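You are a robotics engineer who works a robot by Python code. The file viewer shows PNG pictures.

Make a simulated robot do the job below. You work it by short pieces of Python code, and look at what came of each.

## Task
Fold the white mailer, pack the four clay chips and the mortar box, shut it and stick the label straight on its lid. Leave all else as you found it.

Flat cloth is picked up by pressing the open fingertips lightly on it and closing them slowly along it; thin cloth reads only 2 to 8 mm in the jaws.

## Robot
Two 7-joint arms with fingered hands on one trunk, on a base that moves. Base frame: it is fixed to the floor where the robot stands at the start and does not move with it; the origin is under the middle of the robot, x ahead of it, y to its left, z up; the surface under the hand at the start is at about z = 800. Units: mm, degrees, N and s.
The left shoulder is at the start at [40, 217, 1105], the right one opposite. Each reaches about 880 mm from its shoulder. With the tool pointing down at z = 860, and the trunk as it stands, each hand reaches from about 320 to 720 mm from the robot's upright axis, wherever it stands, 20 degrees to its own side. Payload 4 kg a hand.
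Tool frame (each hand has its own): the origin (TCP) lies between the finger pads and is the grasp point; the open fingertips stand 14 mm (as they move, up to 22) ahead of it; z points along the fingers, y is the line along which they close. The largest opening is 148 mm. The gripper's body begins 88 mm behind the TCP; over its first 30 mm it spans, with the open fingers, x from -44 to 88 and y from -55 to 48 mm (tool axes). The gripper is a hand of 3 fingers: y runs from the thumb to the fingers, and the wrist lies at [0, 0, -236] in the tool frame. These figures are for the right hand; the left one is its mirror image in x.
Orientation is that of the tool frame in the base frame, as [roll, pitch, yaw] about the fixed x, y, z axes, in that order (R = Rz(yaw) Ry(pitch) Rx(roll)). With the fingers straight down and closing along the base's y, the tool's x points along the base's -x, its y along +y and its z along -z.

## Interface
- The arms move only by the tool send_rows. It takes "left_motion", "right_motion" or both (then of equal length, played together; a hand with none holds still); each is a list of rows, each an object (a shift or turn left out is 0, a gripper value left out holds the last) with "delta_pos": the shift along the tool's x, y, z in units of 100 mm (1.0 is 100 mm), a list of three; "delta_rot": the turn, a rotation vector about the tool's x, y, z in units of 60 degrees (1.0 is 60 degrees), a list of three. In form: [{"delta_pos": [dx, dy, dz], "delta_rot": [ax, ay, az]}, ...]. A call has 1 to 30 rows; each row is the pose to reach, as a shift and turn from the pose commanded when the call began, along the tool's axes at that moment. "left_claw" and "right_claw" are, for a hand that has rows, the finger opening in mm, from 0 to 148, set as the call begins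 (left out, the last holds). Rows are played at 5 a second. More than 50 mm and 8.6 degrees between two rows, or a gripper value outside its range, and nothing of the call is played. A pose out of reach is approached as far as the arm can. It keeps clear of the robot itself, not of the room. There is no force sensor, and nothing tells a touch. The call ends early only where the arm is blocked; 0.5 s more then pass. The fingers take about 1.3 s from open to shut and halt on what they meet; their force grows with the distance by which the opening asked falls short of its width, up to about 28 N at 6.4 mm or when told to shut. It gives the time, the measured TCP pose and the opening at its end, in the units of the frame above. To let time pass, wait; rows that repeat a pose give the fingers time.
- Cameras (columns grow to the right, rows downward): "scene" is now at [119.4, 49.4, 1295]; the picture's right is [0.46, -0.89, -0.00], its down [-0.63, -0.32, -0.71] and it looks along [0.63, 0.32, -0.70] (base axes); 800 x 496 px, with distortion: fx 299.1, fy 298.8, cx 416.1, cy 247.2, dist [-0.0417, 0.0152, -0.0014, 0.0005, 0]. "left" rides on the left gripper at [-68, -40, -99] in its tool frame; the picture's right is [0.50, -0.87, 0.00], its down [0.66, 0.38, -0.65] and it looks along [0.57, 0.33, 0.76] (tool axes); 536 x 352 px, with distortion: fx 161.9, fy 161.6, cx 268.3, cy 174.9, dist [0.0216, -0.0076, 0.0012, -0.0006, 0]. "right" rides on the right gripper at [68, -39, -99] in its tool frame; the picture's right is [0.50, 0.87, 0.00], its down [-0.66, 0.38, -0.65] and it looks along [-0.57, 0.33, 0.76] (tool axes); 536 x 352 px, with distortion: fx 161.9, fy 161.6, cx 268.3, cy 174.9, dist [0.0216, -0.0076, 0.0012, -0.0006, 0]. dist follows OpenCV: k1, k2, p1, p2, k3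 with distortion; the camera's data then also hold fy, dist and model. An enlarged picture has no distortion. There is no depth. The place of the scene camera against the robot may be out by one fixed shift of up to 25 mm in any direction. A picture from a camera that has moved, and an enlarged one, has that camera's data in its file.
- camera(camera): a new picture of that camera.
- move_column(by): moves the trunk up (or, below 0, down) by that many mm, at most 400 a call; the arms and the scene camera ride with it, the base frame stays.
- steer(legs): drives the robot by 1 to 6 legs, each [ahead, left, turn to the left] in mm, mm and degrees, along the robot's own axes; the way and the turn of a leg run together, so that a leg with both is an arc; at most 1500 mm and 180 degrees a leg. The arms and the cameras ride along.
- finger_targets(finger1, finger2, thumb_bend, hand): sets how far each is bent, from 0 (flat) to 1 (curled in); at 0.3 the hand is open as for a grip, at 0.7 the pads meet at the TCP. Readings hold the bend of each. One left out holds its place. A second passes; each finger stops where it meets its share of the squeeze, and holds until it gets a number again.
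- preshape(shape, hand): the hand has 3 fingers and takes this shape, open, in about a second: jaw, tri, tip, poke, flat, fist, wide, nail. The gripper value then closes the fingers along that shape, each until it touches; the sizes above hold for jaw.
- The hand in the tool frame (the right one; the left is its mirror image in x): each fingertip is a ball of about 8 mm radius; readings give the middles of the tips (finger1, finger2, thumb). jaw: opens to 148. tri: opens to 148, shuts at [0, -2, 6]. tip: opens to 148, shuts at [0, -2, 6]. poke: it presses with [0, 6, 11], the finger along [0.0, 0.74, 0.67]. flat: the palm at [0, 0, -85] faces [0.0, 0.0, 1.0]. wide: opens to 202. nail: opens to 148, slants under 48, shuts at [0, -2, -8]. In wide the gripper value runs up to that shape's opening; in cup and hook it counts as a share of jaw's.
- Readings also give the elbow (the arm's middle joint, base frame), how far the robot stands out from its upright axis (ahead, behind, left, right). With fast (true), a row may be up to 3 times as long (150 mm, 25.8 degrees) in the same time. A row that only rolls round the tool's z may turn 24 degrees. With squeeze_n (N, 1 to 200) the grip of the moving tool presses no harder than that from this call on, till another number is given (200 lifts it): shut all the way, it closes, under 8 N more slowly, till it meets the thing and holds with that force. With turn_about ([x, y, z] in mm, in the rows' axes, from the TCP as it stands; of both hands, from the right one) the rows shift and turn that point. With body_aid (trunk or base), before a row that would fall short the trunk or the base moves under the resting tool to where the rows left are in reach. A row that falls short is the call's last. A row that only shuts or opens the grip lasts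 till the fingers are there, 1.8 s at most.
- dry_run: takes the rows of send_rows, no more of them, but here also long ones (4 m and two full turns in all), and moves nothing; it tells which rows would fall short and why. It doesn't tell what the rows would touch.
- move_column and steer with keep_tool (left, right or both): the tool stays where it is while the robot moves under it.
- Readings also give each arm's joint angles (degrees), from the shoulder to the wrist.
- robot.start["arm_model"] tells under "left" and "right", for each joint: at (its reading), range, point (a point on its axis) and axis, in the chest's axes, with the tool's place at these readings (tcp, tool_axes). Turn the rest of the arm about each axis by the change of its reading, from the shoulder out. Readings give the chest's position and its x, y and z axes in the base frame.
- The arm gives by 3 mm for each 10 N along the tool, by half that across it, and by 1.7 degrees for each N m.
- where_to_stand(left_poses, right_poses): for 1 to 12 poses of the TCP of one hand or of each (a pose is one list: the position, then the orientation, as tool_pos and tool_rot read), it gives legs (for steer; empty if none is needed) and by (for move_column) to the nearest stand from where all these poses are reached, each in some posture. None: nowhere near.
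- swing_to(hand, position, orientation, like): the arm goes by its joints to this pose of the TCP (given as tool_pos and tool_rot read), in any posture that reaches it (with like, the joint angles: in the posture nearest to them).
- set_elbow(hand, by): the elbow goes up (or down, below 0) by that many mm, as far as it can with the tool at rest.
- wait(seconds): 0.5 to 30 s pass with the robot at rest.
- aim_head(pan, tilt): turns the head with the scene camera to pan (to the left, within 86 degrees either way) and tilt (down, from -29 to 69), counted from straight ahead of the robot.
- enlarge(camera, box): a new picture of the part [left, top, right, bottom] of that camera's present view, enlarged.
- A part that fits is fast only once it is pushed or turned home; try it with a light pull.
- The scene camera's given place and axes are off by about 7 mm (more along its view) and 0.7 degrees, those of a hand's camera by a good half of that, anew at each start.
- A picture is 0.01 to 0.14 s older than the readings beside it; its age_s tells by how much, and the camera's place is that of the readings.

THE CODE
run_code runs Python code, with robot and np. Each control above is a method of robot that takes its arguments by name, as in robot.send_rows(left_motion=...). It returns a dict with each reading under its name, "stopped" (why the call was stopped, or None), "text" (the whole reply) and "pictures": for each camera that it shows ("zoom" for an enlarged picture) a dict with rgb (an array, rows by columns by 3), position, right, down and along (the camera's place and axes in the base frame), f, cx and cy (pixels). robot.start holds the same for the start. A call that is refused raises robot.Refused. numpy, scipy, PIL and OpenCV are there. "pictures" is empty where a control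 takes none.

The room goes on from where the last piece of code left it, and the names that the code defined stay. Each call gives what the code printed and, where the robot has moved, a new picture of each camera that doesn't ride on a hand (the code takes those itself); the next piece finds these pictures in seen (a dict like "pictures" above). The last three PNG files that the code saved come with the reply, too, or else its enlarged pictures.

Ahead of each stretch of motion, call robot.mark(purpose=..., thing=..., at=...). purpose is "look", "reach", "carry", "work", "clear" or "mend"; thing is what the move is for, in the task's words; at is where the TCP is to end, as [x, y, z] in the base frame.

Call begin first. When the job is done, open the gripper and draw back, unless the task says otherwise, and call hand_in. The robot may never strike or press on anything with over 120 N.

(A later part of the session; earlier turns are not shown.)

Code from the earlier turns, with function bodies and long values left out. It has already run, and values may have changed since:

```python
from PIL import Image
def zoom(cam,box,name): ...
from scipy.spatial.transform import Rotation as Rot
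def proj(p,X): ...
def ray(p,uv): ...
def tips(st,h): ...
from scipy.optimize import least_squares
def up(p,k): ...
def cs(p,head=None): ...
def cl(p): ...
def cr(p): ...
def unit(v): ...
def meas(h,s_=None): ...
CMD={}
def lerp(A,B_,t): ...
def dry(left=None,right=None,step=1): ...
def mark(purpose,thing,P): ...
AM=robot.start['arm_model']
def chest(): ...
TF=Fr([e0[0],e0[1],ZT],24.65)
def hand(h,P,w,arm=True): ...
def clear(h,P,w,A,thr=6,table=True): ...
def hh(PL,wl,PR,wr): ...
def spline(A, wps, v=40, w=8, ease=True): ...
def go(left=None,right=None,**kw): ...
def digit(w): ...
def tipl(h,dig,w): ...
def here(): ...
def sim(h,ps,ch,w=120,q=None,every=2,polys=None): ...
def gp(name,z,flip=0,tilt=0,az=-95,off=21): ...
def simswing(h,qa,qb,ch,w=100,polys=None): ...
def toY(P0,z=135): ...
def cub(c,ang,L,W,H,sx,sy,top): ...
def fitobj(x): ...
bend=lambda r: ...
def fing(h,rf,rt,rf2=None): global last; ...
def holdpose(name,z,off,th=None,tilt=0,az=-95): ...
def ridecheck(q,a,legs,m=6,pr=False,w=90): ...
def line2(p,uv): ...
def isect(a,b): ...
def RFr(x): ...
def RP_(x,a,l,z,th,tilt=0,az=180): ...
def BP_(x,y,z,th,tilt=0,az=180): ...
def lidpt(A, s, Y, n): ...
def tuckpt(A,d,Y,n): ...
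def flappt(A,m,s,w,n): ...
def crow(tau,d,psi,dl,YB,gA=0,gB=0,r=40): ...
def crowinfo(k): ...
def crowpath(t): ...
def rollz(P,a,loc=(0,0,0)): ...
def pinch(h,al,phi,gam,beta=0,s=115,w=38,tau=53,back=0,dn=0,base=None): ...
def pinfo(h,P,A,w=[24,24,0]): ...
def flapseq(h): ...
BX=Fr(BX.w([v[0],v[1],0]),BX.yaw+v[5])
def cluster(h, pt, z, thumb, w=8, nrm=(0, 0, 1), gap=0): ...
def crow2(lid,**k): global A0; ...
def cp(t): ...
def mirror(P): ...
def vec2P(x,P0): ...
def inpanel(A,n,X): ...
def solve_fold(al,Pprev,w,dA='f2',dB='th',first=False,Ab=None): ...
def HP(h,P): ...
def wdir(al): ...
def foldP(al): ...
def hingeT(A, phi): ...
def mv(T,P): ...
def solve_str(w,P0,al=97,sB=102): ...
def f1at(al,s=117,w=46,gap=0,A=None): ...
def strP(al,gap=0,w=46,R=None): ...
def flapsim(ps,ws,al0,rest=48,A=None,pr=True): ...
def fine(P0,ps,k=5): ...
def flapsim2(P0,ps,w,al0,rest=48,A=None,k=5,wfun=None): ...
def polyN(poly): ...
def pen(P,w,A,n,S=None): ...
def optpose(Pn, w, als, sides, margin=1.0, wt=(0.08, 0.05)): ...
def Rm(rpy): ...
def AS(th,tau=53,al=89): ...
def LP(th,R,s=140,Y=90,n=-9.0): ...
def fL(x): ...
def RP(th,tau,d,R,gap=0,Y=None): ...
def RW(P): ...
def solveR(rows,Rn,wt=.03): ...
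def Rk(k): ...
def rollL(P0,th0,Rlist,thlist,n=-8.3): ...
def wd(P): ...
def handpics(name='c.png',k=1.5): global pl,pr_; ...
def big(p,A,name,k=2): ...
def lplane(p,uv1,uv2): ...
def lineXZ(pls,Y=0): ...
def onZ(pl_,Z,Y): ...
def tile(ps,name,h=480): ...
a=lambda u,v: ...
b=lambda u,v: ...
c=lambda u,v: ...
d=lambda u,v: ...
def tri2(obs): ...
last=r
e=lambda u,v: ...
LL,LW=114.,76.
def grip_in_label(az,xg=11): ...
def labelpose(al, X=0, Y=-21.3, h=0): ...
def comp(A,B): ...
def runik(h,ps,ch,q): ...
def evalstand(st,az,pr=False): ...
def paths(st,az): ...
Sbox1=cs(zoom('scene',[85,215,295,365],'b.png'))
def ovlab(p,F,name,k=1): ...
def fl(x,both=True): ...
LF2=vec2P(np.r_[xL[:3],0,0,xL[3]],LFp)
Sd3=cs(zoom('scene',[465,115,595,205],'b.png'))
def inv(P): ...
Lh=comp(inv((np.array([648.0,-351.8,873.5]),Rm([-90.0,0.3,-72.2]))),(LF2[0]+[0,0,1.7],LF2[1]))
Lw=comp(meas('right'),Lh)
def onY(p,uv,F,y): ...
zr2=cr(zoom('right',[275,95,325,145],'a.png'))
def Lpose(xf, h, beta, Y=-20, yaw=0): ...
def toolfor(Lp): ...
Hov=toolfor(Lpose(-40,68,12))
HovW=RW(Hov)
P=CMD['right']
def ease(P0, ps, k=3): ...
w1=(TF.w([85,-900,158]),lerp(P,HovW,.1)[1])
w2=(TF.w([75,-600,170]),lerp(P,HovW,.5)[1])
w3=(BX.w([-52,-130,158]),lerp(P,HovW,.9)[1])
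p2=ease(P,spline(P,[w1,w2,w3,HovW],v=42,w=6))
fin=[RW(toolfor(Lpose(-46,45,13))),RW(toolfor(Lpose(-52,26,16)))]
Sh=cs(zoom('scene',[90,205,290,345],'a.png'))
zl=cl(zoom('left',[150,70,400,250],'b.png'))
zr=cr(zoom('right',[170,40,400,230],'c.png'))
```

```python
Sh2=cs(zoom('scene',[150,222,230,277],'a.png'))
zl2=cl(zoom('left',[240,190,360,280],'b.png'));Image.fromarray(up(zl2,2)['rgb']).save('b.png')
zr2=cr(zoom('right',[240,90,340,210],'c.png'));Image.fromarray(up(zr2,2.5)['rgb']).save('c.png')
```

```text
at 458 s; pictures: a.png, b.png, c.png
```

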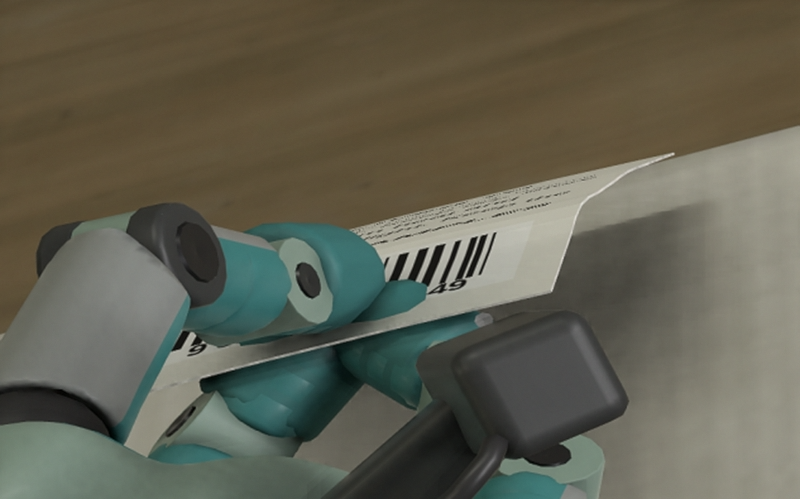

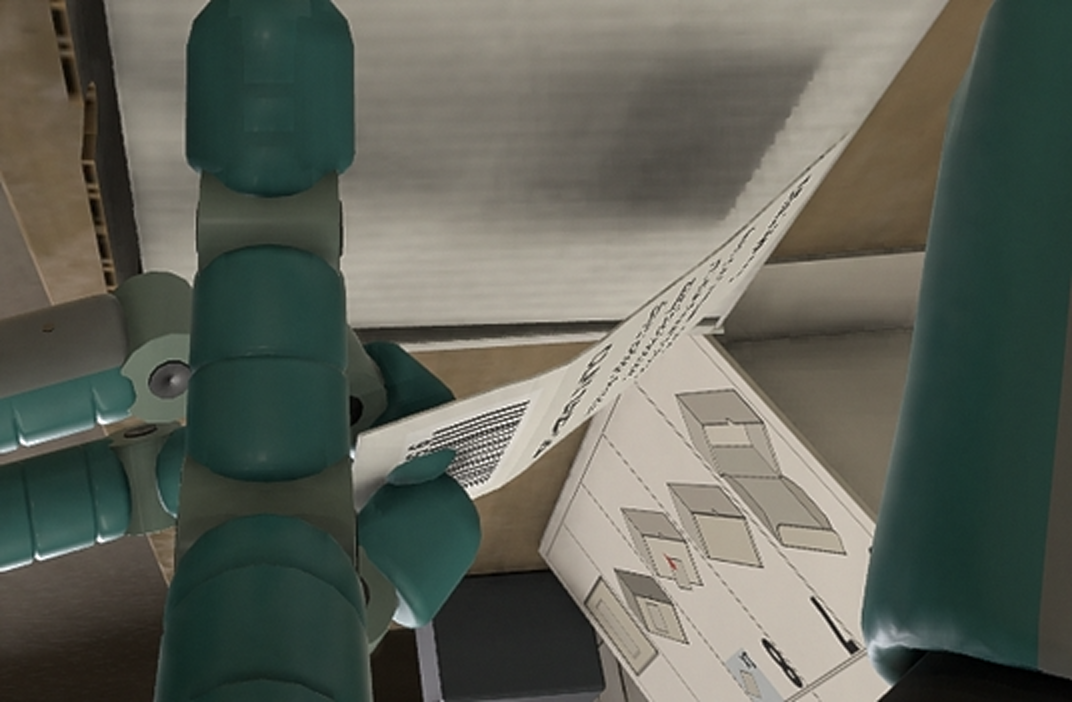

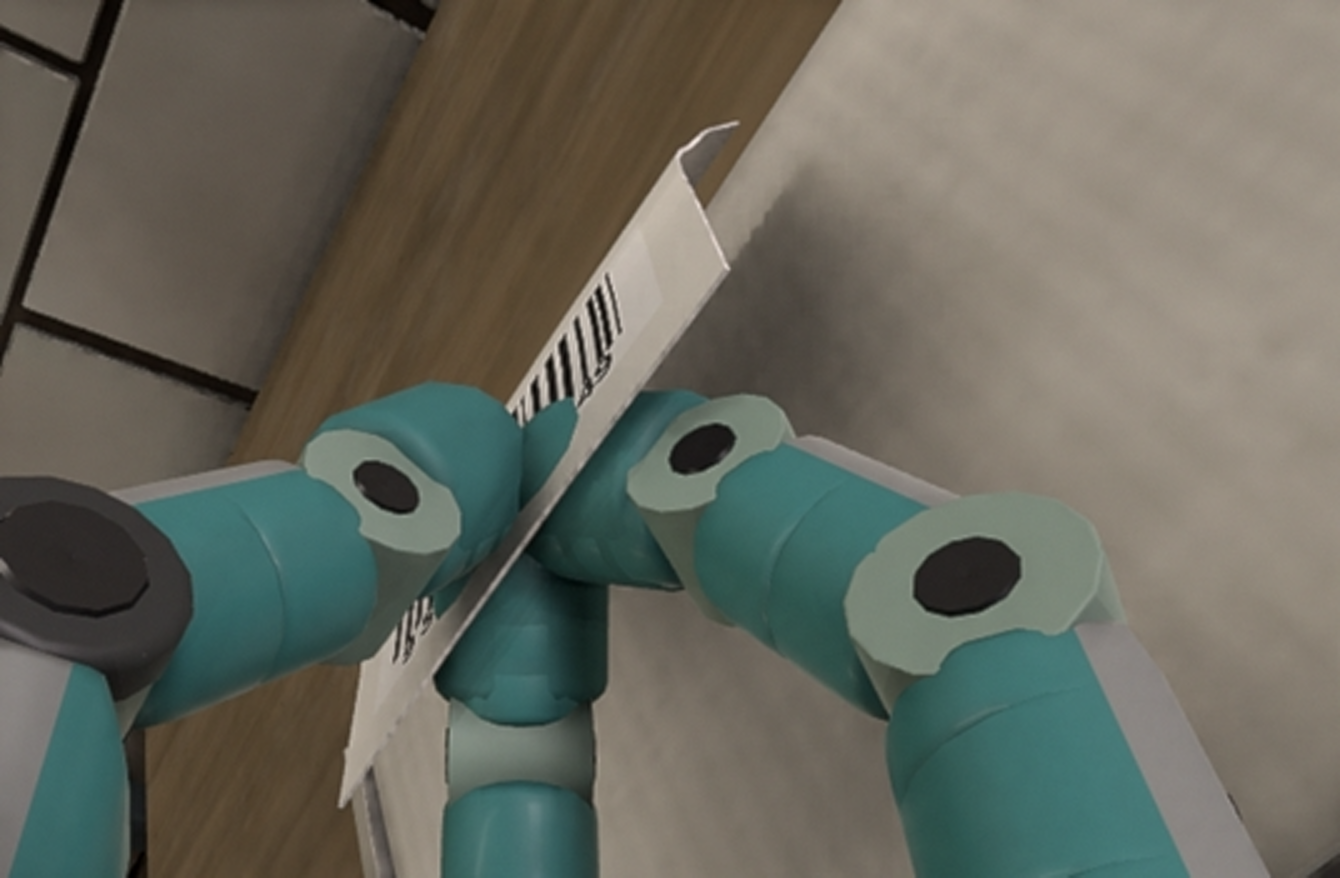

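```python
ZR1=up(zr,2);ZR2=up(zr2,2.5);ZL1=up(zl,2);ZL2=up(zl2,2)
LIDC={'FL':(-78.1,115),'FR':(-78.1,-115),'BR':(82.6,-115),'BL':(82.6,115)}
ptsL=[('r',ZR1,'BR',(716,80)),('s',Sh,'BR',(627,93)),('s',Sh,'FR',(652,283)),('s',Sh,'BL',(177,210)),('l',ZL1,'FL',(398,314)),
      ('s',Sbox1,'BL',(189,164)),('s',Sbox1,'BR',(610,54)),('s',Sbox1,'FR',(631,231)),('s',Sbox1,'FL',(126,387))]
linL=[('r',ZR1,'FR','BR',(1072,203)),('r',ZR1,'FL','FR',(868,637)),('r',ZR1,'FL','FR',(1072,490)),('r',ZR2,'BL','BR',(843,0)),('r',ZR2,'BL','BR',(712,205)),
      ('l',ZL1,'FL','BL',(620,311)),('l',ZL2,'BL','BR',(948,0)),('l',ZL2,'FL','FR',(108,0)),('l',ZL2,'FL','FR',(140,270)),('l',ZL2,'FR','BR',(356,328)),('l',ZL2,'FR','BR',(610,321))]
ptsB=[('r',ZR2,'F',-1,(729,267)),('r',ZR2,'F',1,(340,808)),('r',ZR2,'B',-1,(738,123)),('r',ZR2,'K',-1,(679,153)),
      ('s',Sh2,'F',-1,(553,291)),('s',Sh2,'B',-1,(674,153)),('s',Sh2,'K',-1,(582,202)),('l',ZL2,'F',1,(360,434)),('l',ZL2,'B',1,(849,133))]
Lb0=BX.L(comp(meas('right'),Lh))
def camadj(p,v):
    q=dict(p);R=Rot.from_rotvec(np.radians(v[3:])).as_matrix();q['position']=p['position']+v[:3]
    for k in ('right','down','along'): q[k]=R@np.array(p[k])
    return q
def unpack(x):
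    Bp=(np.array([x[0],x[1],74+x[2]]),Rm([0,0,x[3]]));Lp=vec2P(x[4:10],Lb0);prof={'F':(0,0),'K':(x[10],0),'B':(x[11],x[12])}
    cam={'r':x[13:19],'s':x[19:25],'l':x[25:31]};return Bp,Lp,prof,cam
def ff(x):
    Bp,Lp,prof,cam=unpack(x);o=[];C={k:BX.w(Bp[0]+Bp[1]@[*v,0]) for k,v in LIDC.items()}
    def pr(c,p,X,uv):
        q=camadj(p,cam[c]);return (proj(q,X)[0]-uv)*np.linalg.norm(X-q['position'])/q['f']
    def ln(c,p,A,B,uv):
        q=camadj(p,cam[c]);v=ray(q,uv)[0];n=np.cross(v,B-A);return (A-q['position'])@n/np.linalg.norm(n)
    for c,p,k,uv in ptsL:o+=list(pr(c,p,C[k],uv))
    for c,p,a_,b_,uv in linL:o.append(ln(c,p,C[a_],C[b_],uv))
    W=lambda k,sd:BX.w(Lp[0]+Lp[1]@[prof[k][0],sd*LW/2,prof[k][1]])
    for c,p,k,sd,uv in ptsB:o+=list(pr(c,p,W(k,sd),uv))
    o.append(ln('s',Sh2,W('F',1),W('F',-1),(203,377)))
    o=np.array(o)/.6
    pri=np.r_[cam['r']/[1,1,1,.3,.3,.3],cam['s']/[4,4,4,.3,.3,.3],cam['l']/[2.5,2.5,2.5,.4,.4,.4]]
    return np.r_[o,pri]
x0=np.zeros(31);x0[10]=38;x0[11]=105;x0[12]=-27
s=least_squares(ff,x0,loss='soft_l1');Bp,Lp,prof,cam=unpack(s.x)
print('res',(s.fun[:-18]*.6).round(1));print('lid',s.x[:4].round(2),'label d',s.x[4:10].round(2),prof,{k:v.round(1) for k,v in cam.items()})
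Lrel=comp(inv(Bp),Lp);print('label in lid: origin',Lrel[0].round(1),'rpy',Rot.from_matrix(Lrel[1]).as_euler('xyz',degrees=True).round(2))
for k in 'FKB':
    for sd in (1,-1): print(k,sd,(Lrel[0]+Lrel[1]@[prof[k][0],sd*LW/2,prof[k][1]]).round(1))
J=s.jac;cov=np.linalg.inv(J.T@J);print('sd',np.sqrt(np.diag(cov))[:13].round(2))
```

```text
res [-0.2  0.1 -0.   0.2 -1.1 -0.6  0.3  0.2  0.1  0.1  0.8 -0.5 -0.1 -0.1  0.1 -0.5 -2.3  2.5  1.  -0.3 -0.3  1.2  0.5  0.   0.4  0.5 -0.2  0.8 -0.4  0.1 -0.  -0.4  0.6
  0.1 -0.4 -0.3  0.2  0.2 -0.3 -0.2  0.3  0.2  0.   0.1 -0.2  0.1  0.1  0.2]
lid [-2.17  0.26 -2.08  0.67] label d [-0.81  0.92 -1.27  1.13  2.92  0.02] {'F': (0, 0), 'K': (np.float64(37.7859163202612), 0), 'B': (np.float64(108.57688402788807), np.float64(-23.30556464321508))} {'r': array([-0.2, -0.1,  0. , -0.4,  0.6,  0.1]), 's': array([ 1.6,  9.8,  4.7, -0.4,  0.5, -0.2]), 'l': array([ 1. , -0.7, -1.8, -0.2,  0.6,  0.5])}
label in lid: origin [-36.8 -19.4  69. ] rpy [ 1.21 14.86  0.02]
F 1 [-36.6  18.5  69.7]
F -1 [-37.  -57.4  68.2]
K 1 [-0.1 18.6 60. ]
K -1 [ -0.5 -57.4  58.5]
B 1 [62.3 19.1 19.4]
B -1 [ 61.9 -56.9  17.8]
sd [1.22 1.29 1.56 0.28 1.22 1.18 1.34 0.46 1.24 0.35 1.82 1.11 2.22]
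at 458 s; pictures: none, as the robot has not moved
```

```python
Lh2=comp(inv(meas('right')),BX.W(Lp));LID=BX.W(Bp);eR=meas('right')[0]-CMD['right'][0]
def lay(X,h,pitch,Y=-20):
    P=comp(comp(LID,(np.array([X,Y,h]),Rm([0,pitch,0]))),inv(Lh2));return (P[0]-eR,P[1])
LAY=[(-38,63,14.9),(-39,57,14.9),(-39.3,53,14.9),(-39.5,50,14.9),(-42.5,46,15.5),(-45.3,42,16.4),(-47.5,37,18.2),(-48.7,32,20.4),(-49.5,28,22.5)]
rows=[lay(*v) for v in LAY]
for v,P in zip(LAY[-3:],rows[-3:]): print(v,BX.l(P[0]).round(1),clear('right',BX.L(P),2,AS(90,87),14))
r=dry(right=rows)
if 'every row is in reach' in r['text']:
    mark('carry','label',rows[-1])
    go(right=rows)
    Sh=cs(zoom('scene',[130,215,270,310],'a.png'))
    zl=cl(zoom('left',[210,130,380,270],'b.png'));zr=cr(zoom('right',[190,40,400,230],'c.png'))
    Image.fromarray(up(zl,2)['rgb']).save('b.png');Image.fromarray(up(zr,2)['rgb']).save('c.png')
```

```text
(-47.5, 37, 18.2) [-41.6 -19.3 106.4] {'F': ('f2p', 10.7), 'lid': ('f2p', 10.2), 'tuck': ('f2p', 10.2)}
(-48.7, 32, 20.4) [-42.9 -19.3 101.1] {'F': ('f2p', 6.7), 'lid': ('f2p', 6.8), 'tuck': ('f2p', 6.8)}
(-49.5, 28, 22.5) [-43.8 -19.4  96.8] {'F': ('f2p', 3.7), 'lid': ('f2m', 3.8), 'tuck': ('f2m', 3.8)}
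every row is in reach
right fingertips at the last pose, as now bent (base frame): [[276.0, 338.0, 890.0], [272.0, 349.0, 890.0], [278.0, 345.0, 900.0]]
left box [-54.6 142.6 124.6] err [ 0.1 -0.   0.9] rot err 0.3 open 59.9 q [  97.   44.  -91.   72. -115.  107.   23.] elb [-342.  265.  336.]
right box [-43.8 -20.8  97.6] err [ 0.1 -1.5  0.8] rot err 0.1 open 0.8 q [  49.  -18.  -65.   81.    8. -116.  -77.] elb [-330. -262.   90.]
at 460 s; pictures: scene, a.png, b.png, c.png
```

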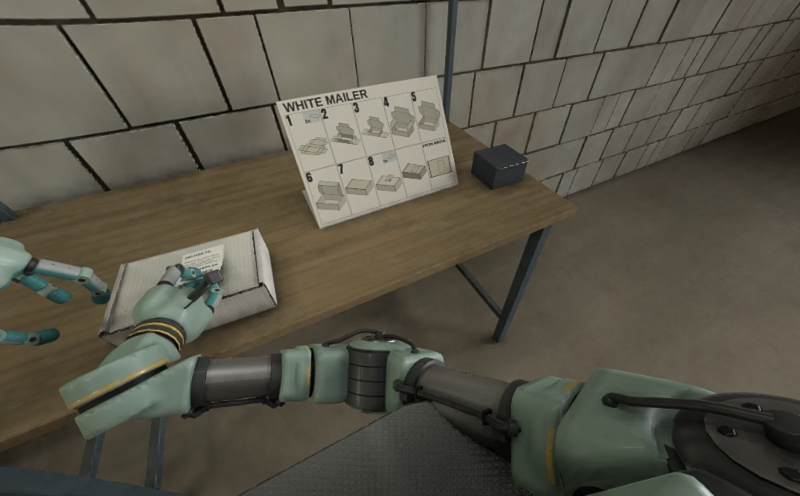

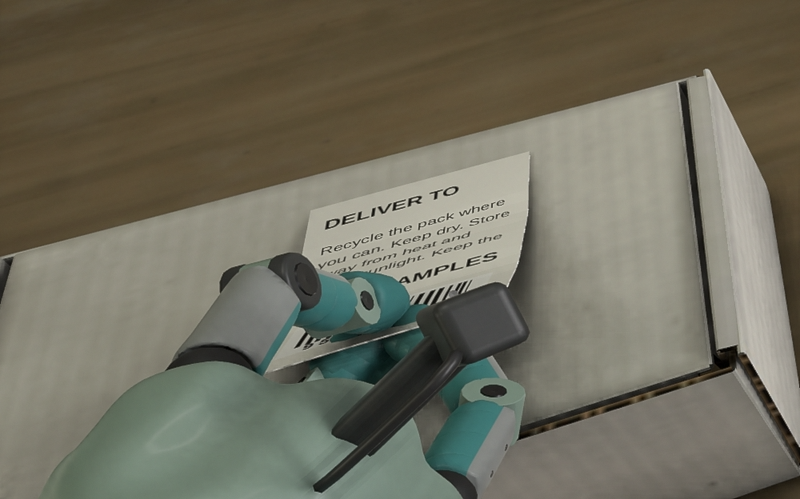

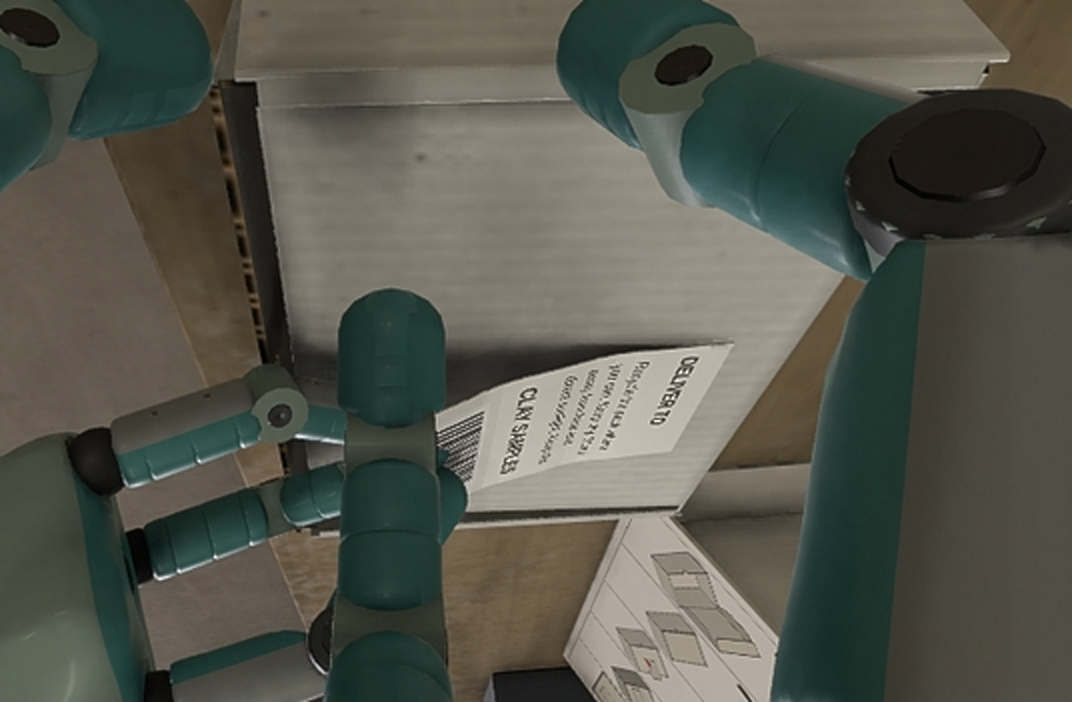

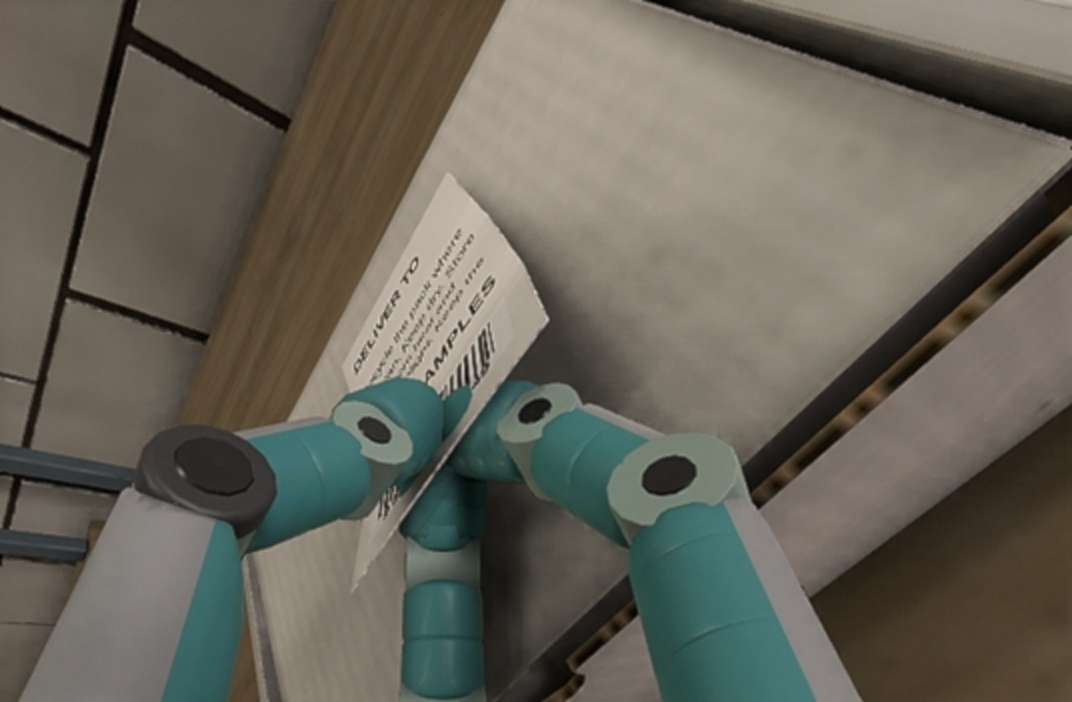

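```python
def onlid(p,c,uvs,h=0):
    q=camadj(p,cam[c]);o=LID[1].T@(q['position']-LID[0]);v=ray(q,uvs)@LID[1];return (o+v*((h-o[2])/v[:,2])[:,None])[:,:2]
Q=onlid(Sh,'s',[(12,256),(678,82),(712,367),(310,210),(529,152)]);print(Q.round(1))
ang=lambda a,b:np.degrees(np.arctan2(a[0]-b[0],a[1]-b[1]))
print('scene: lid back edge',ang(Q[0],Q[1]).round(2),'label back edge',ang(Q[3],Q[4]).round(2))
Q=onlid(up(zl,2),'l',[(836,279),(677,508),(734,343),(670,453),(258,108)]);print(Q.round(1));print('left: ',ang(Q[0],Q[1]).round(2),ang(Q[2],Q[3]).round(2))
Q=onlid(up(zr,2),'r',[(290,417),(506,0),(343,366),(447,172),(1072,146)]);print(Q.round(1));print('right: ',ang(Q[0],Q[1]).round(2),ang(Q[2],Q[3]).round(2))
```

```text
[[  82.6  115.2]
 [  83.4 -114.8]
 [ -80.3 -114.6]
 [  63.5   17.7]
 [  63.5  -58.2]]
scene: lid back edge -0.19 label back edge 0.02
[[  81.1   46.4]
 [  81.7 -119.6]
 [  61.8   13.9]
 [  62.8  -63.9]
 [ -78.6  114.2]]
left:  -0.2 -0.75
[[  83.6   60.7]
 [  84.7 -104. ]
 [  63.3   18.9]
 [  64.7  -57.2]
 [ -77.6 -112.7]]
right:  -0.37 -1.13
at 460 s; pictures: none, as the robot has not moved
```

```python
Rcur=BX.L(CMD['left'])[1];zt_=unit([.2,-.3,-.93]);ax=np.cross(Rcur[:,2],zt_);RD=Rot.from_rotvec(unit(ax)*np.arcsin(np.linalg.norm(ax))).as_matrix()@Rcur
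def dab(X,Zc,Y=-20):
    c=Bp[0]+Bp[1]@[X,Y,0];return BX.W((np.array([c[0]-.5,c[1]+.5,Zc])-RD@tipl('left','f2',60),RD))
DX=[54,39.5,25,10,-6,-23,-42]
for X in (54,25,-42): P=BX.L(dab(X,80));print(X,P[0].round(),clear('left',P,60,AS(90,87),14),hh(P,60,BX.L(CMD['right']),2),[(P[0]+P[1]@tipl('left',d,60)).round() for d in ('f1','th')])
P0_=CMD['left']
rows=spline(P0_,[dab(35,112,15),dab(53,97,-18),dab(54,88)],v=26,w=5)+[dab(54,84),dab(54,80),dab(54,80)]
print(len(rows),min(hh(BX.L(P),60,BX.L(CMD['right']),2)[2] for P in rows))
r=dry(left=rows)
if 'every row is in reach' in r['text']:
    mark('work','label, pressed onto the lid',rows[-1])
    go(left=rows)
    print(BX.l(np.array(tips(last,'left'))))
    Sh=cs(zoom('scene',[130,215,270,310],'a.png'))
    zl=cl(zoom('left',[170,90,380,270],'b.png'));Image.fromarray(up(zl,2)['rgb']).save('b.png')
```

```text
54 [50. 19. 74.] {'B': ('thT', -7.5), 'lid': ('f1m', -9.4)} ('f1p', 'f2m', 54.1) [array([19., 34., 56.]), array([84., 38., 69.])]
25 [21. 19. 74.] {'B': ('thm', 13.9), 'lid': ('f1m', -9.4)} ('f2m', 'thT', 35.3) [array([-10.,  33.,  56.]), array([55., 37., 69.])]
-42 [-46.  18.  74.] {'F': ('f1d', -9.5), 'lid': ('thd', -8.3), 'tuck': ('f1d', -8.4)} ('f2p', 'thm', -15.4) [array([-77.,  33.,  56.]), array([-12.,  36.,  69.])]
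10 54.1
every row is in reach
left fingertips at the last pose, as now bent (base frame): [[311.0, 415.0, 857.0], [360.0, 378.0, 880.0], [370.0, 442.0, 869.0]]
left box [49.4 23.6 93. ] err [-1.1  4.2 19.1] rot err 0.8 open 57.7 q [  89.   24.  -83.   48. -111.   92.   23.] elb [-269.  157.  298.]
right box [-45.9 -19.7  98.4] err [-2.1 -0.3  1.6] rot err 0.3 open 0.8 q [  49.  -18.  -65.   80.    8. -116.  -77.] elb [-324. -261.   91.]
[[ 28.13  35.87  83.17]
 [ 49.72 -14.39  98.84]
 [ 82.7   41.42  88.26]]
at 463 s; pictures: scene, a.png, b.png
```

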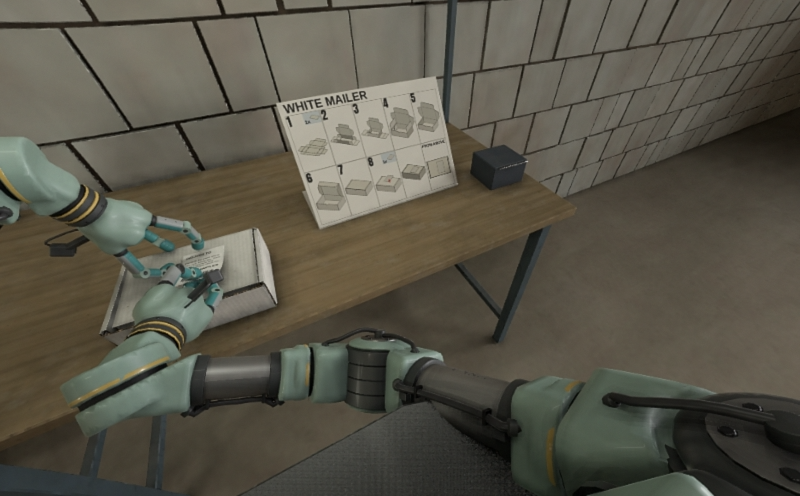

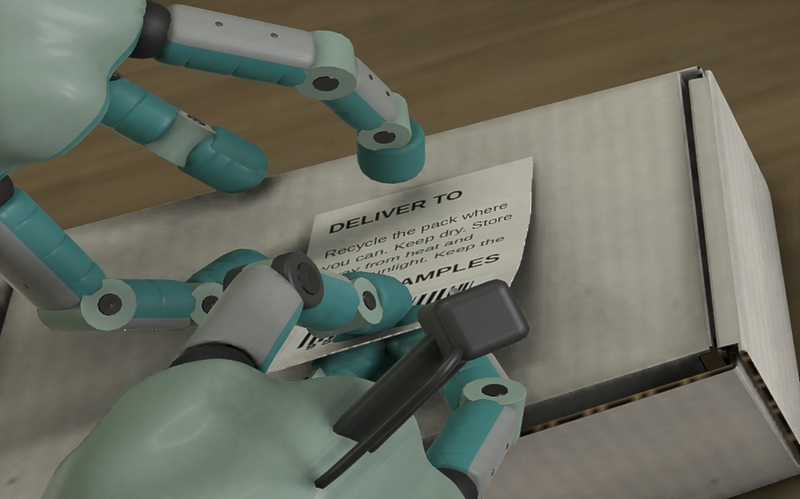

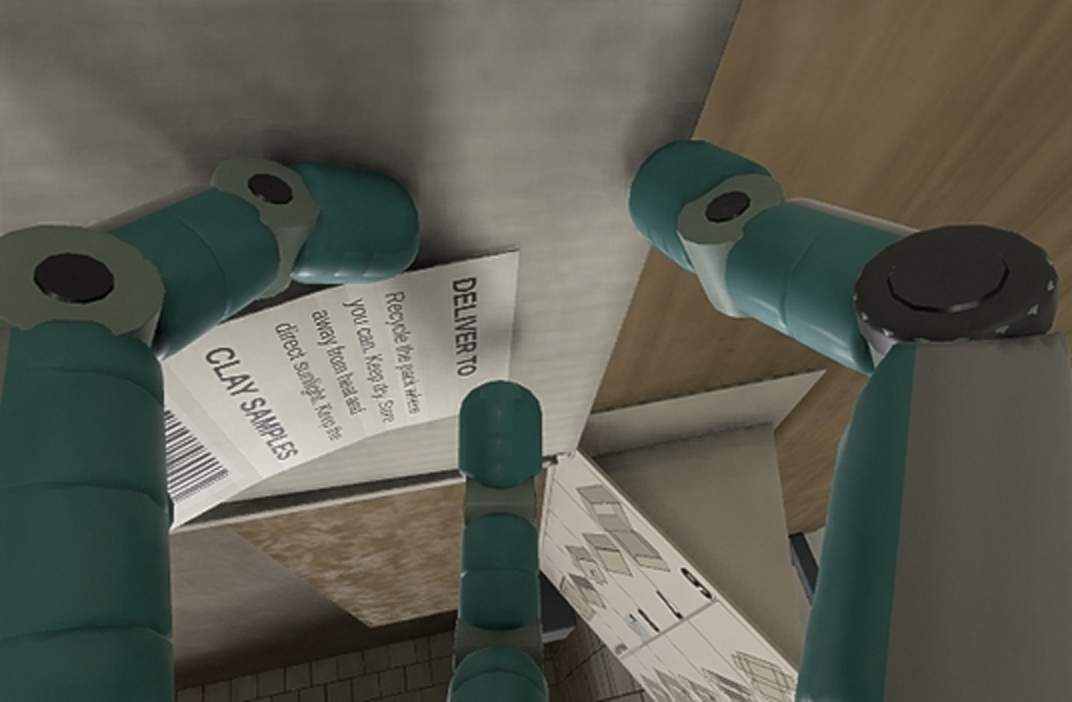

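```python
P=CMD['left']
rows=[(P[0]+BX.R@d,P[1]) for d in ([0,1,9],[-1,2,18],[-1,2,27],[0,0,36])]
mark('mend','lid of the mailer',rows[-1])
go(left=rows)
print(BX.l(np.array(tips(last,'left'))))
Sh=cs(zoom('scene',[90,205,290,345],'a.png'))
zl=cl(zoom('left',[150,60,400,280],'b.png'));Image.fromarray(up(zl,2)['rgb']).save('b.png')
zr=cr(zoom('right',[190,40,400,230],'c.png'));Image.fromarray(up(zr,2)['rgb']).save('c.png')
```

```text
left box [ 50.   18.3 111.8] err [-0.4 -1.   1.9] rot err 0.1 open 59.0 q [  91.   25.  -83.   50. -111.   94.   24.] elb [-272.  162.  310.]
right box [-45.3 -20.1  97.6] err [-1.5 -0.8  0.8] rot err 0.2 open 0.8 q [  49.  -18.  -65.   81.    8. -116.  -77.] elb [-326. -261.   85.]
[[ 18.29  32.33  94.08]
 [ 50.38 -19.61 118.08]
 [ 83.31  36.09 106.77]]
at 465 s; pictures: scene, a.png, b.png, c.png
```

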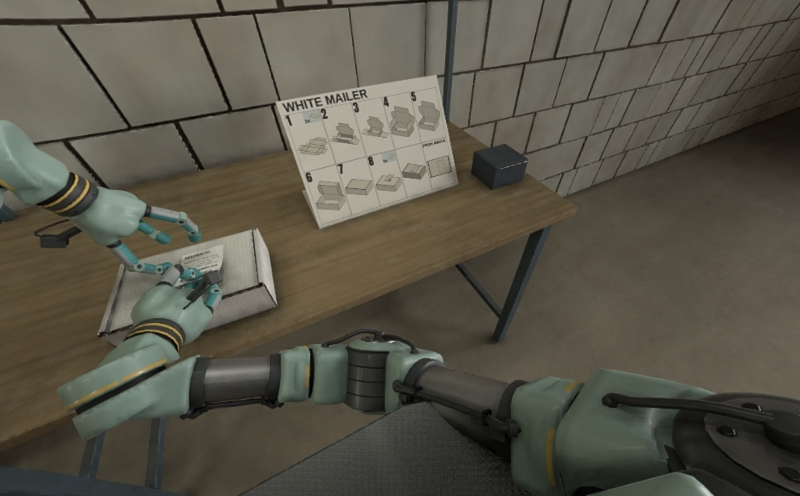

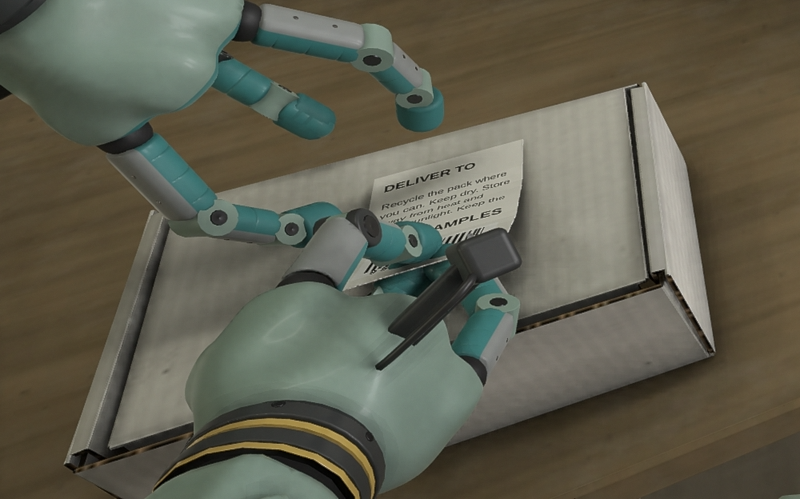

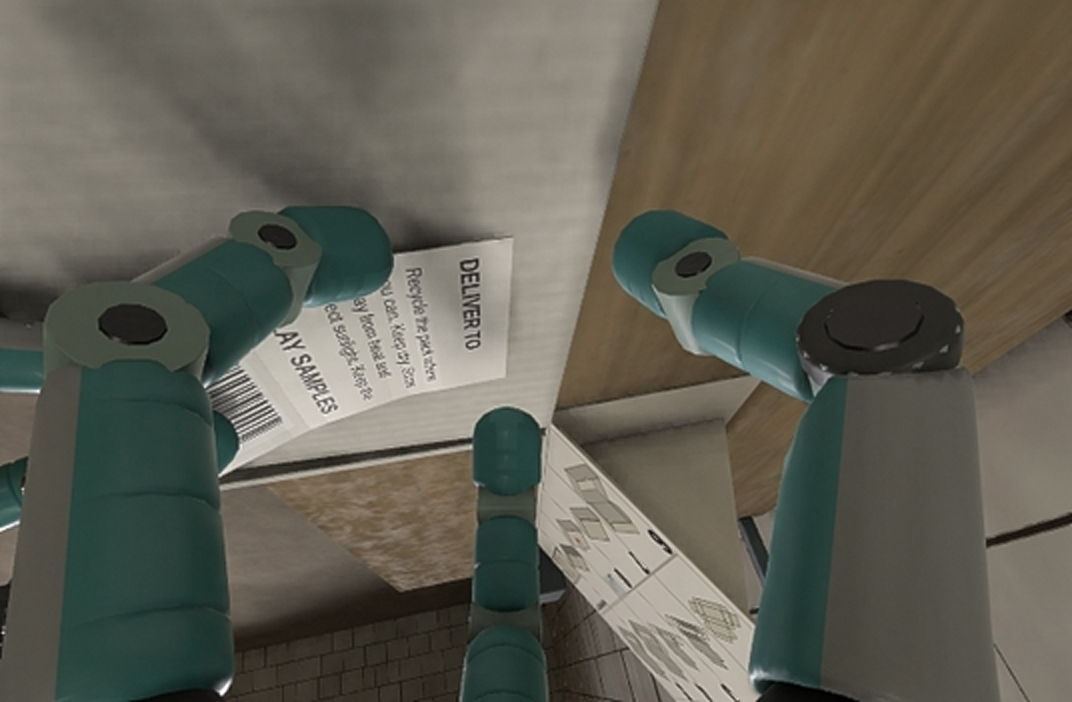

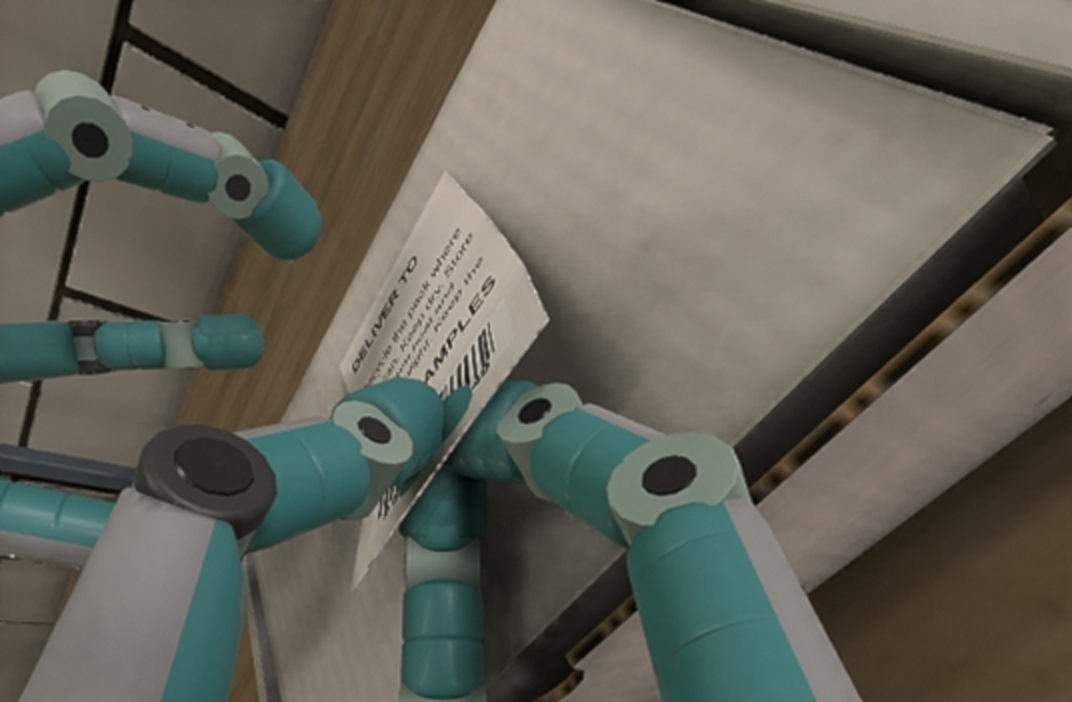

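```python
Q=onlid(Sh,'s',[(625,89),(650,279),(108,448),(373,179),(523,139),(215,191)]);print(Q.round(1))
print('scene: lid back',ang(Q[5],Q[0]).round(2),'lid front',ang(Q[2],Q[1]).round(2),'label back edge',ang(Q[3],Q[4]).round(2))
Q=onlid(up(zl,2),'l',[(658,0),(555,410),(513,238),(506,377)]);print(Q.round(1));print('left: ',ang(Q[0],Q[1]).round(2),ang(Q[2],Q[3]).round(2))
Q=onlid(up(zr,2),'r',[(283,418),(496,0),(341,365),(445,171),(1054,135)]);print(Q.round(1));print('right: ',ang(Q[0],Q[1]).round(2),ang(Q[2],Q[3]).round(2))
def turnz(R,z):
    z=unit(z);ax=np.cross(R[:,2],z);return Rot.from_rotvec(unit(ax)*np.arcsin(np.linalg.norm(ax))).as_matrix()@R
def dab(X,Zc,Y=-20,R=None):
    R=RD2 if R is None else R
    c=Bp[0]+Bp[1]@[X,Y,0];return BX.W((np.array([c[0]-.5,c[1]+.5,Zc])-R@tipl('left','f1',60),R))
shL=BX.l(chest()[0]+chest()[1]@np.array(AM['left']['point'][1]));print(shL)
for z_ in ([.25,-.25,-.93],[.3,-.2,-.93],[.3,-.1,-.95],[.35,-.3,-.89]):
    RD2=turnz(RD,z_);P=BX.L(dab(54,83.3));S_,N_=hand('left',P,60)
    low={n:round(float((S_[N_==n,2]-S_[N_==n,3]).min()-74),1) for n in ('f1T','f1d','f1m','f1p','f2T','thT')}
    print(z_,'wrist',np.linalg.norm(P[0]-236*P[1][:,2]-shL).round(),low,hh(P,60,BX.L(CMD['right']),2),hh(BX.L(dab(39,83)),60,BX.L(CMD['right']),2),'f1 joints',[(P[0]+P[1]@[-.866*r,.5*r,zz]).round().tolist() for r,zz in digit(60)[1:]])
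```

```text
[[  85.3 -115.1]
 [ -77.4 -116. ]
 [ -76.6  113.1]
 [  63.    18.9]
 [  63.2  -57.8]
 [  89.1   97.3]]
scene: lid back 1.02 lid front 0.18 label back edge -0.11
[[  85.1   71.2]
 [  86.3 -103.3]
 [  59.6   11.7]
 [  60.9  -65.9]]
left:  -0.39 -0.91
[[  87.9   65.8]
 [  90.4 -102.1]
 [  63.9   19.9]
 [  65.5  -56.3]
 [ -74.8 -112.5]]
right:  -0.84 -1.21
[-606.69   16.43  301.36]
[0.25, -0.25, -0.93] wrist 630.0 {'f1T': 1.3, 'f1d': 4.1, 'f1m': 12.2, 'f1p': 36.3, 'f2T': 24.1, 'thT': 17.1} ('f1p', 'thT', 43.9) ('f1p', 'thT', 31.0) f1 joints [[20.0, 3.0, 121.0], [38.0, -9.0, 96.0], [52.0, -19.0, 83.0]]
[0.3, -0.2, -0.93] wrist 618.0 {'f1T': 1.3, 'f1d': 4.0, 'f1m': 12.0, 'f1p': 35.7, 'f2T': 23.2, 'thT': 20.3} ('f1p', 'thT', 40.7) ('f1p', 'thT', 27.7) f1 joints [[18.0, 1.0, 121.0], [37.0, -10.0, 95.0], [52.0, -19.0, 83.0]]
[0.3, -0.1, -0.95] wrist 619.0 {'f1T': 1.3, 'f1d': 4.2, 'f1m': 12.8, 'f1p': 37.6, 'f2T': 17.7, 'thT': 20.5} ('f1p', 'thT', 39.7) ('f1p', 'thT', 26.5) f1 joints [[17.0, -4.0, 123.0], [37.0, -12.0, 96.0], [52.0, -19.0, 83.0]]
[0.35, -0.3, -0.89] wrist 605.0 {'f1T': 1.4, 'f1d': 3.6, 'f1m': 10.2, 'f1p': 31.5, 'f2T': 30.3, 'thT': 23.2} ('f1p', 'thT', 39.6) ('f1p', 'thT', 26.9) f1 joints [[16.0, 5.0, 117.0], [36.0, -9.0, 94.0], [52.0, -19.0, 83.0]]
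at 465 s; pictures: none, as the robot has not moved
```

```python
RD2=turnz(RD,[.3,-.2,-.93])
def lowest(h,P,w):
    S_,N_=hand(h,BX.L(P),w);m=~np.isin(N_,['f1T','f1d']);return (S_[m,2]-S_[m,3]).min()-74
rows=spline(CMD['left'],[dab(34,103,8,lerp(CMD['left'],dab(0,0),.5)[1].copy() if False else turnz(RD,[.25,-.25,-.93])),dab(51,97,-18),dab(53,89)],v=18,w=4)+[dab(53,84.5),dab(53,80.3),dab(53,80.3)]
lo=min(lowest('left',P,60) for P in rows);hm=min(hh(BX.L(P),60,BX.L(CMD['right']),2)[2] for P in rows);print(len(rows),lo,hm)
r=dry(left=rows)
if 'every row is in reach' in r['text'] and lo>6 and hm>15:
    mark('work','label, pressed onto the lid',rows[-1])
    go(left=rows)
    print(BX.l(np.array(tips(last,'left'))))
    Sh=cs(zoom('scene',[130,215,270,310],'a.png'))
    zr=cr(zoom('right',[190,40,400,230],'c.png'));Image.fromarray(up(zr,2)['rgb']).save('c.png')
```

```text
7 8.982664365300863 39.0
every row is in reach
left fingertips at the last pose, as now bent (base frame): [[359.0, 377.0, 880.0], [408.0, 340.0, 902.0], [415.0, 405.0, 899.0]]
left box [ 79.7 -34.7 104.2] err [-0.9 -1.5  4.7] rot err 0.1 open 58.9 q [  91.   17.  -85.   48. -117.   87.   35.] elb [-254.  117.  310.]
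right box [-45.1 -20.2  97.6] err [-1.3 -0.9  0.8] rot err 0.3 open 0.8 q [  49.  -18.  -65.   81.    8. -116.  -77.] elb [-330. -263.   90.]
[[ 51.19 -19.87  84.32]
 [ 81.55 -72.97 107.01]
 [112.27 -14.98 103.98]]
at 467 s; pictures: scene, a.png, c.png
```

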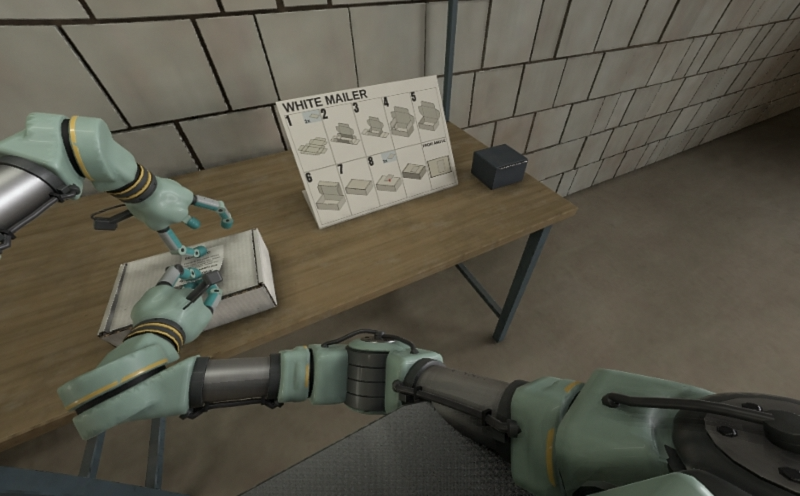

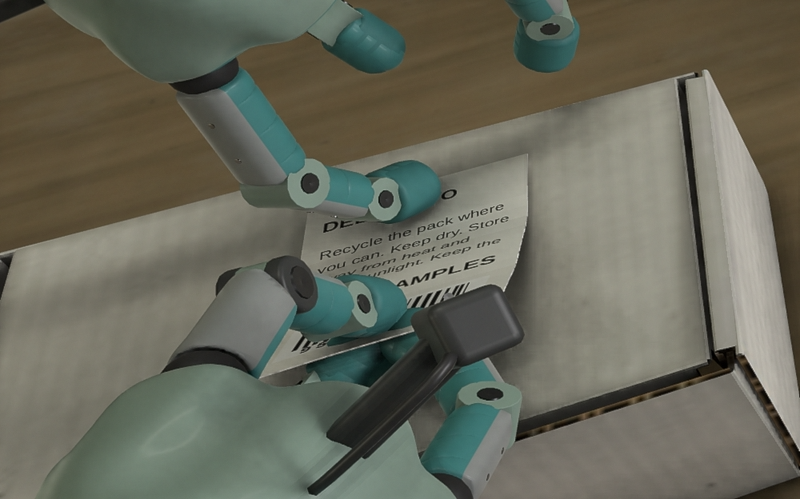

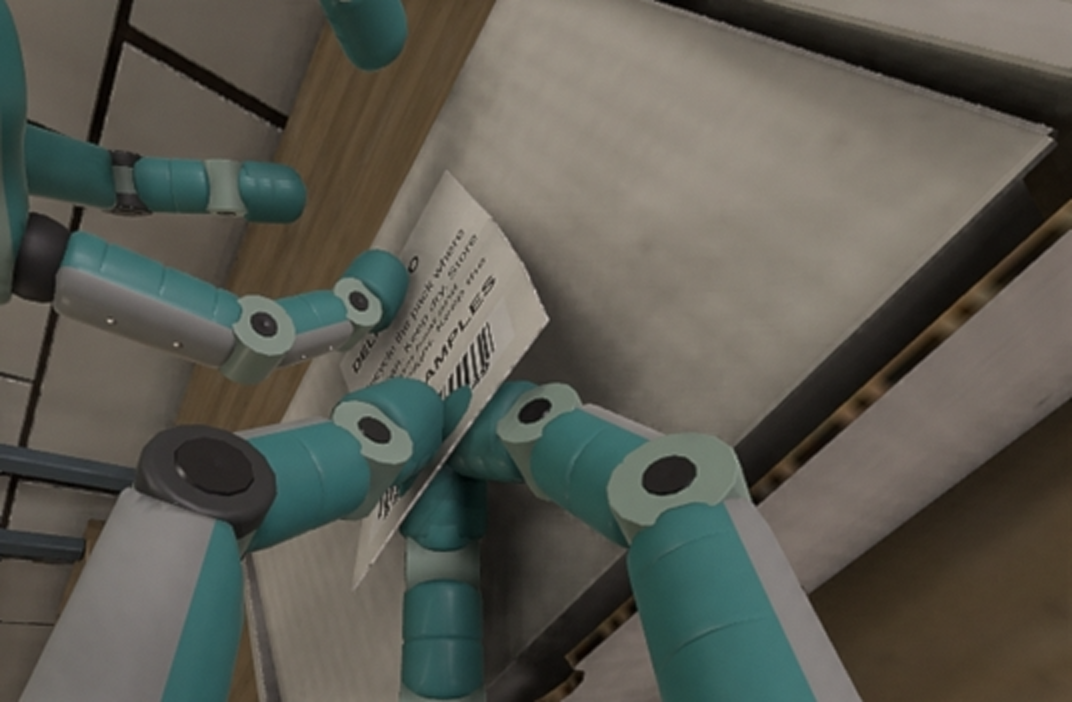

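```python
P=CMD['right']
rows=[(P[0]+BX.R@d,P[1]) for d in ([0,0,3],[0,0,5],[-3,0,5.5],[-10,0,5.5],[-19,0,5.5],[-30,0,6],[-42,-4,9])]
cs_=[clear('right',BX.L(Q),24,AS(90,87),14) for Q in rows[1:]];print(cs_)
ok=all(v[1]>2 for c in cs_ for v in c.values())
r=dry(right=rows)
if ok and 'every row is in reach' in r['text']:
    mark('clear','label',rows[-1])
    go(right=rows,rc=24)
    Sh=cs(zoom('scene',[130,215,270,310],'a.png'))
    zr=cr(zoom('right',[190,40,400,230],'c.png'));Image.fromarray(up(zr,2)['rgb']).save('c.png')
```

```text
[{'F': ('f2p', 4.3), 'lid': ('f2m', 4.2), 'tuck': ('f2m', 4.2)}, {'F': ('f2p', 5.2), 'lid': ('f2m', 4.7), 'tuck': ('f2m', 5.0)}, {'F': ('f2m', 5.1), 'lid': ('f2m', 4.8), 'tuck': ('f2m', 5.2)}, {'F': ('f2m', 5.2), 'lid': ('f2m', 4.8), 'tuck': ('f2m', 4.9)}, {'F': ('f2m', 5.5), 'lid': ('f2d', 6.7), 'tuck': ('f2d', 6.7)}, {'F': ('f2d', 10.4), 'lid': ('f2T', 11.6), 'tuck': ('f2T', 11.6)}]
every row is in reach
right fingertips at the last pose, as now bent (base frame): [[238.0, 319.0, 899.0], [235.0, 330.0, 899.0], [241.0, 326.0, 909.0]]
left box [ 79.7 -33.8 103.9] err [-0.9 -0.7  4.4] rot err 0.1 open 58.9 q [  90.   17.  -84.   48. -117.   87.   35.] elb [-253.  111.  308.]
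right box [-86.5 -25.1 106.7] err [-0.7 -1.7  0.9] rot err 0.3 open 24.4 q [  48.  -18.  -68.   89.   14. -128.  -71.] elb [-330. -265.   80.]
at 469 s; pictures: scene, a.png, c.png
```

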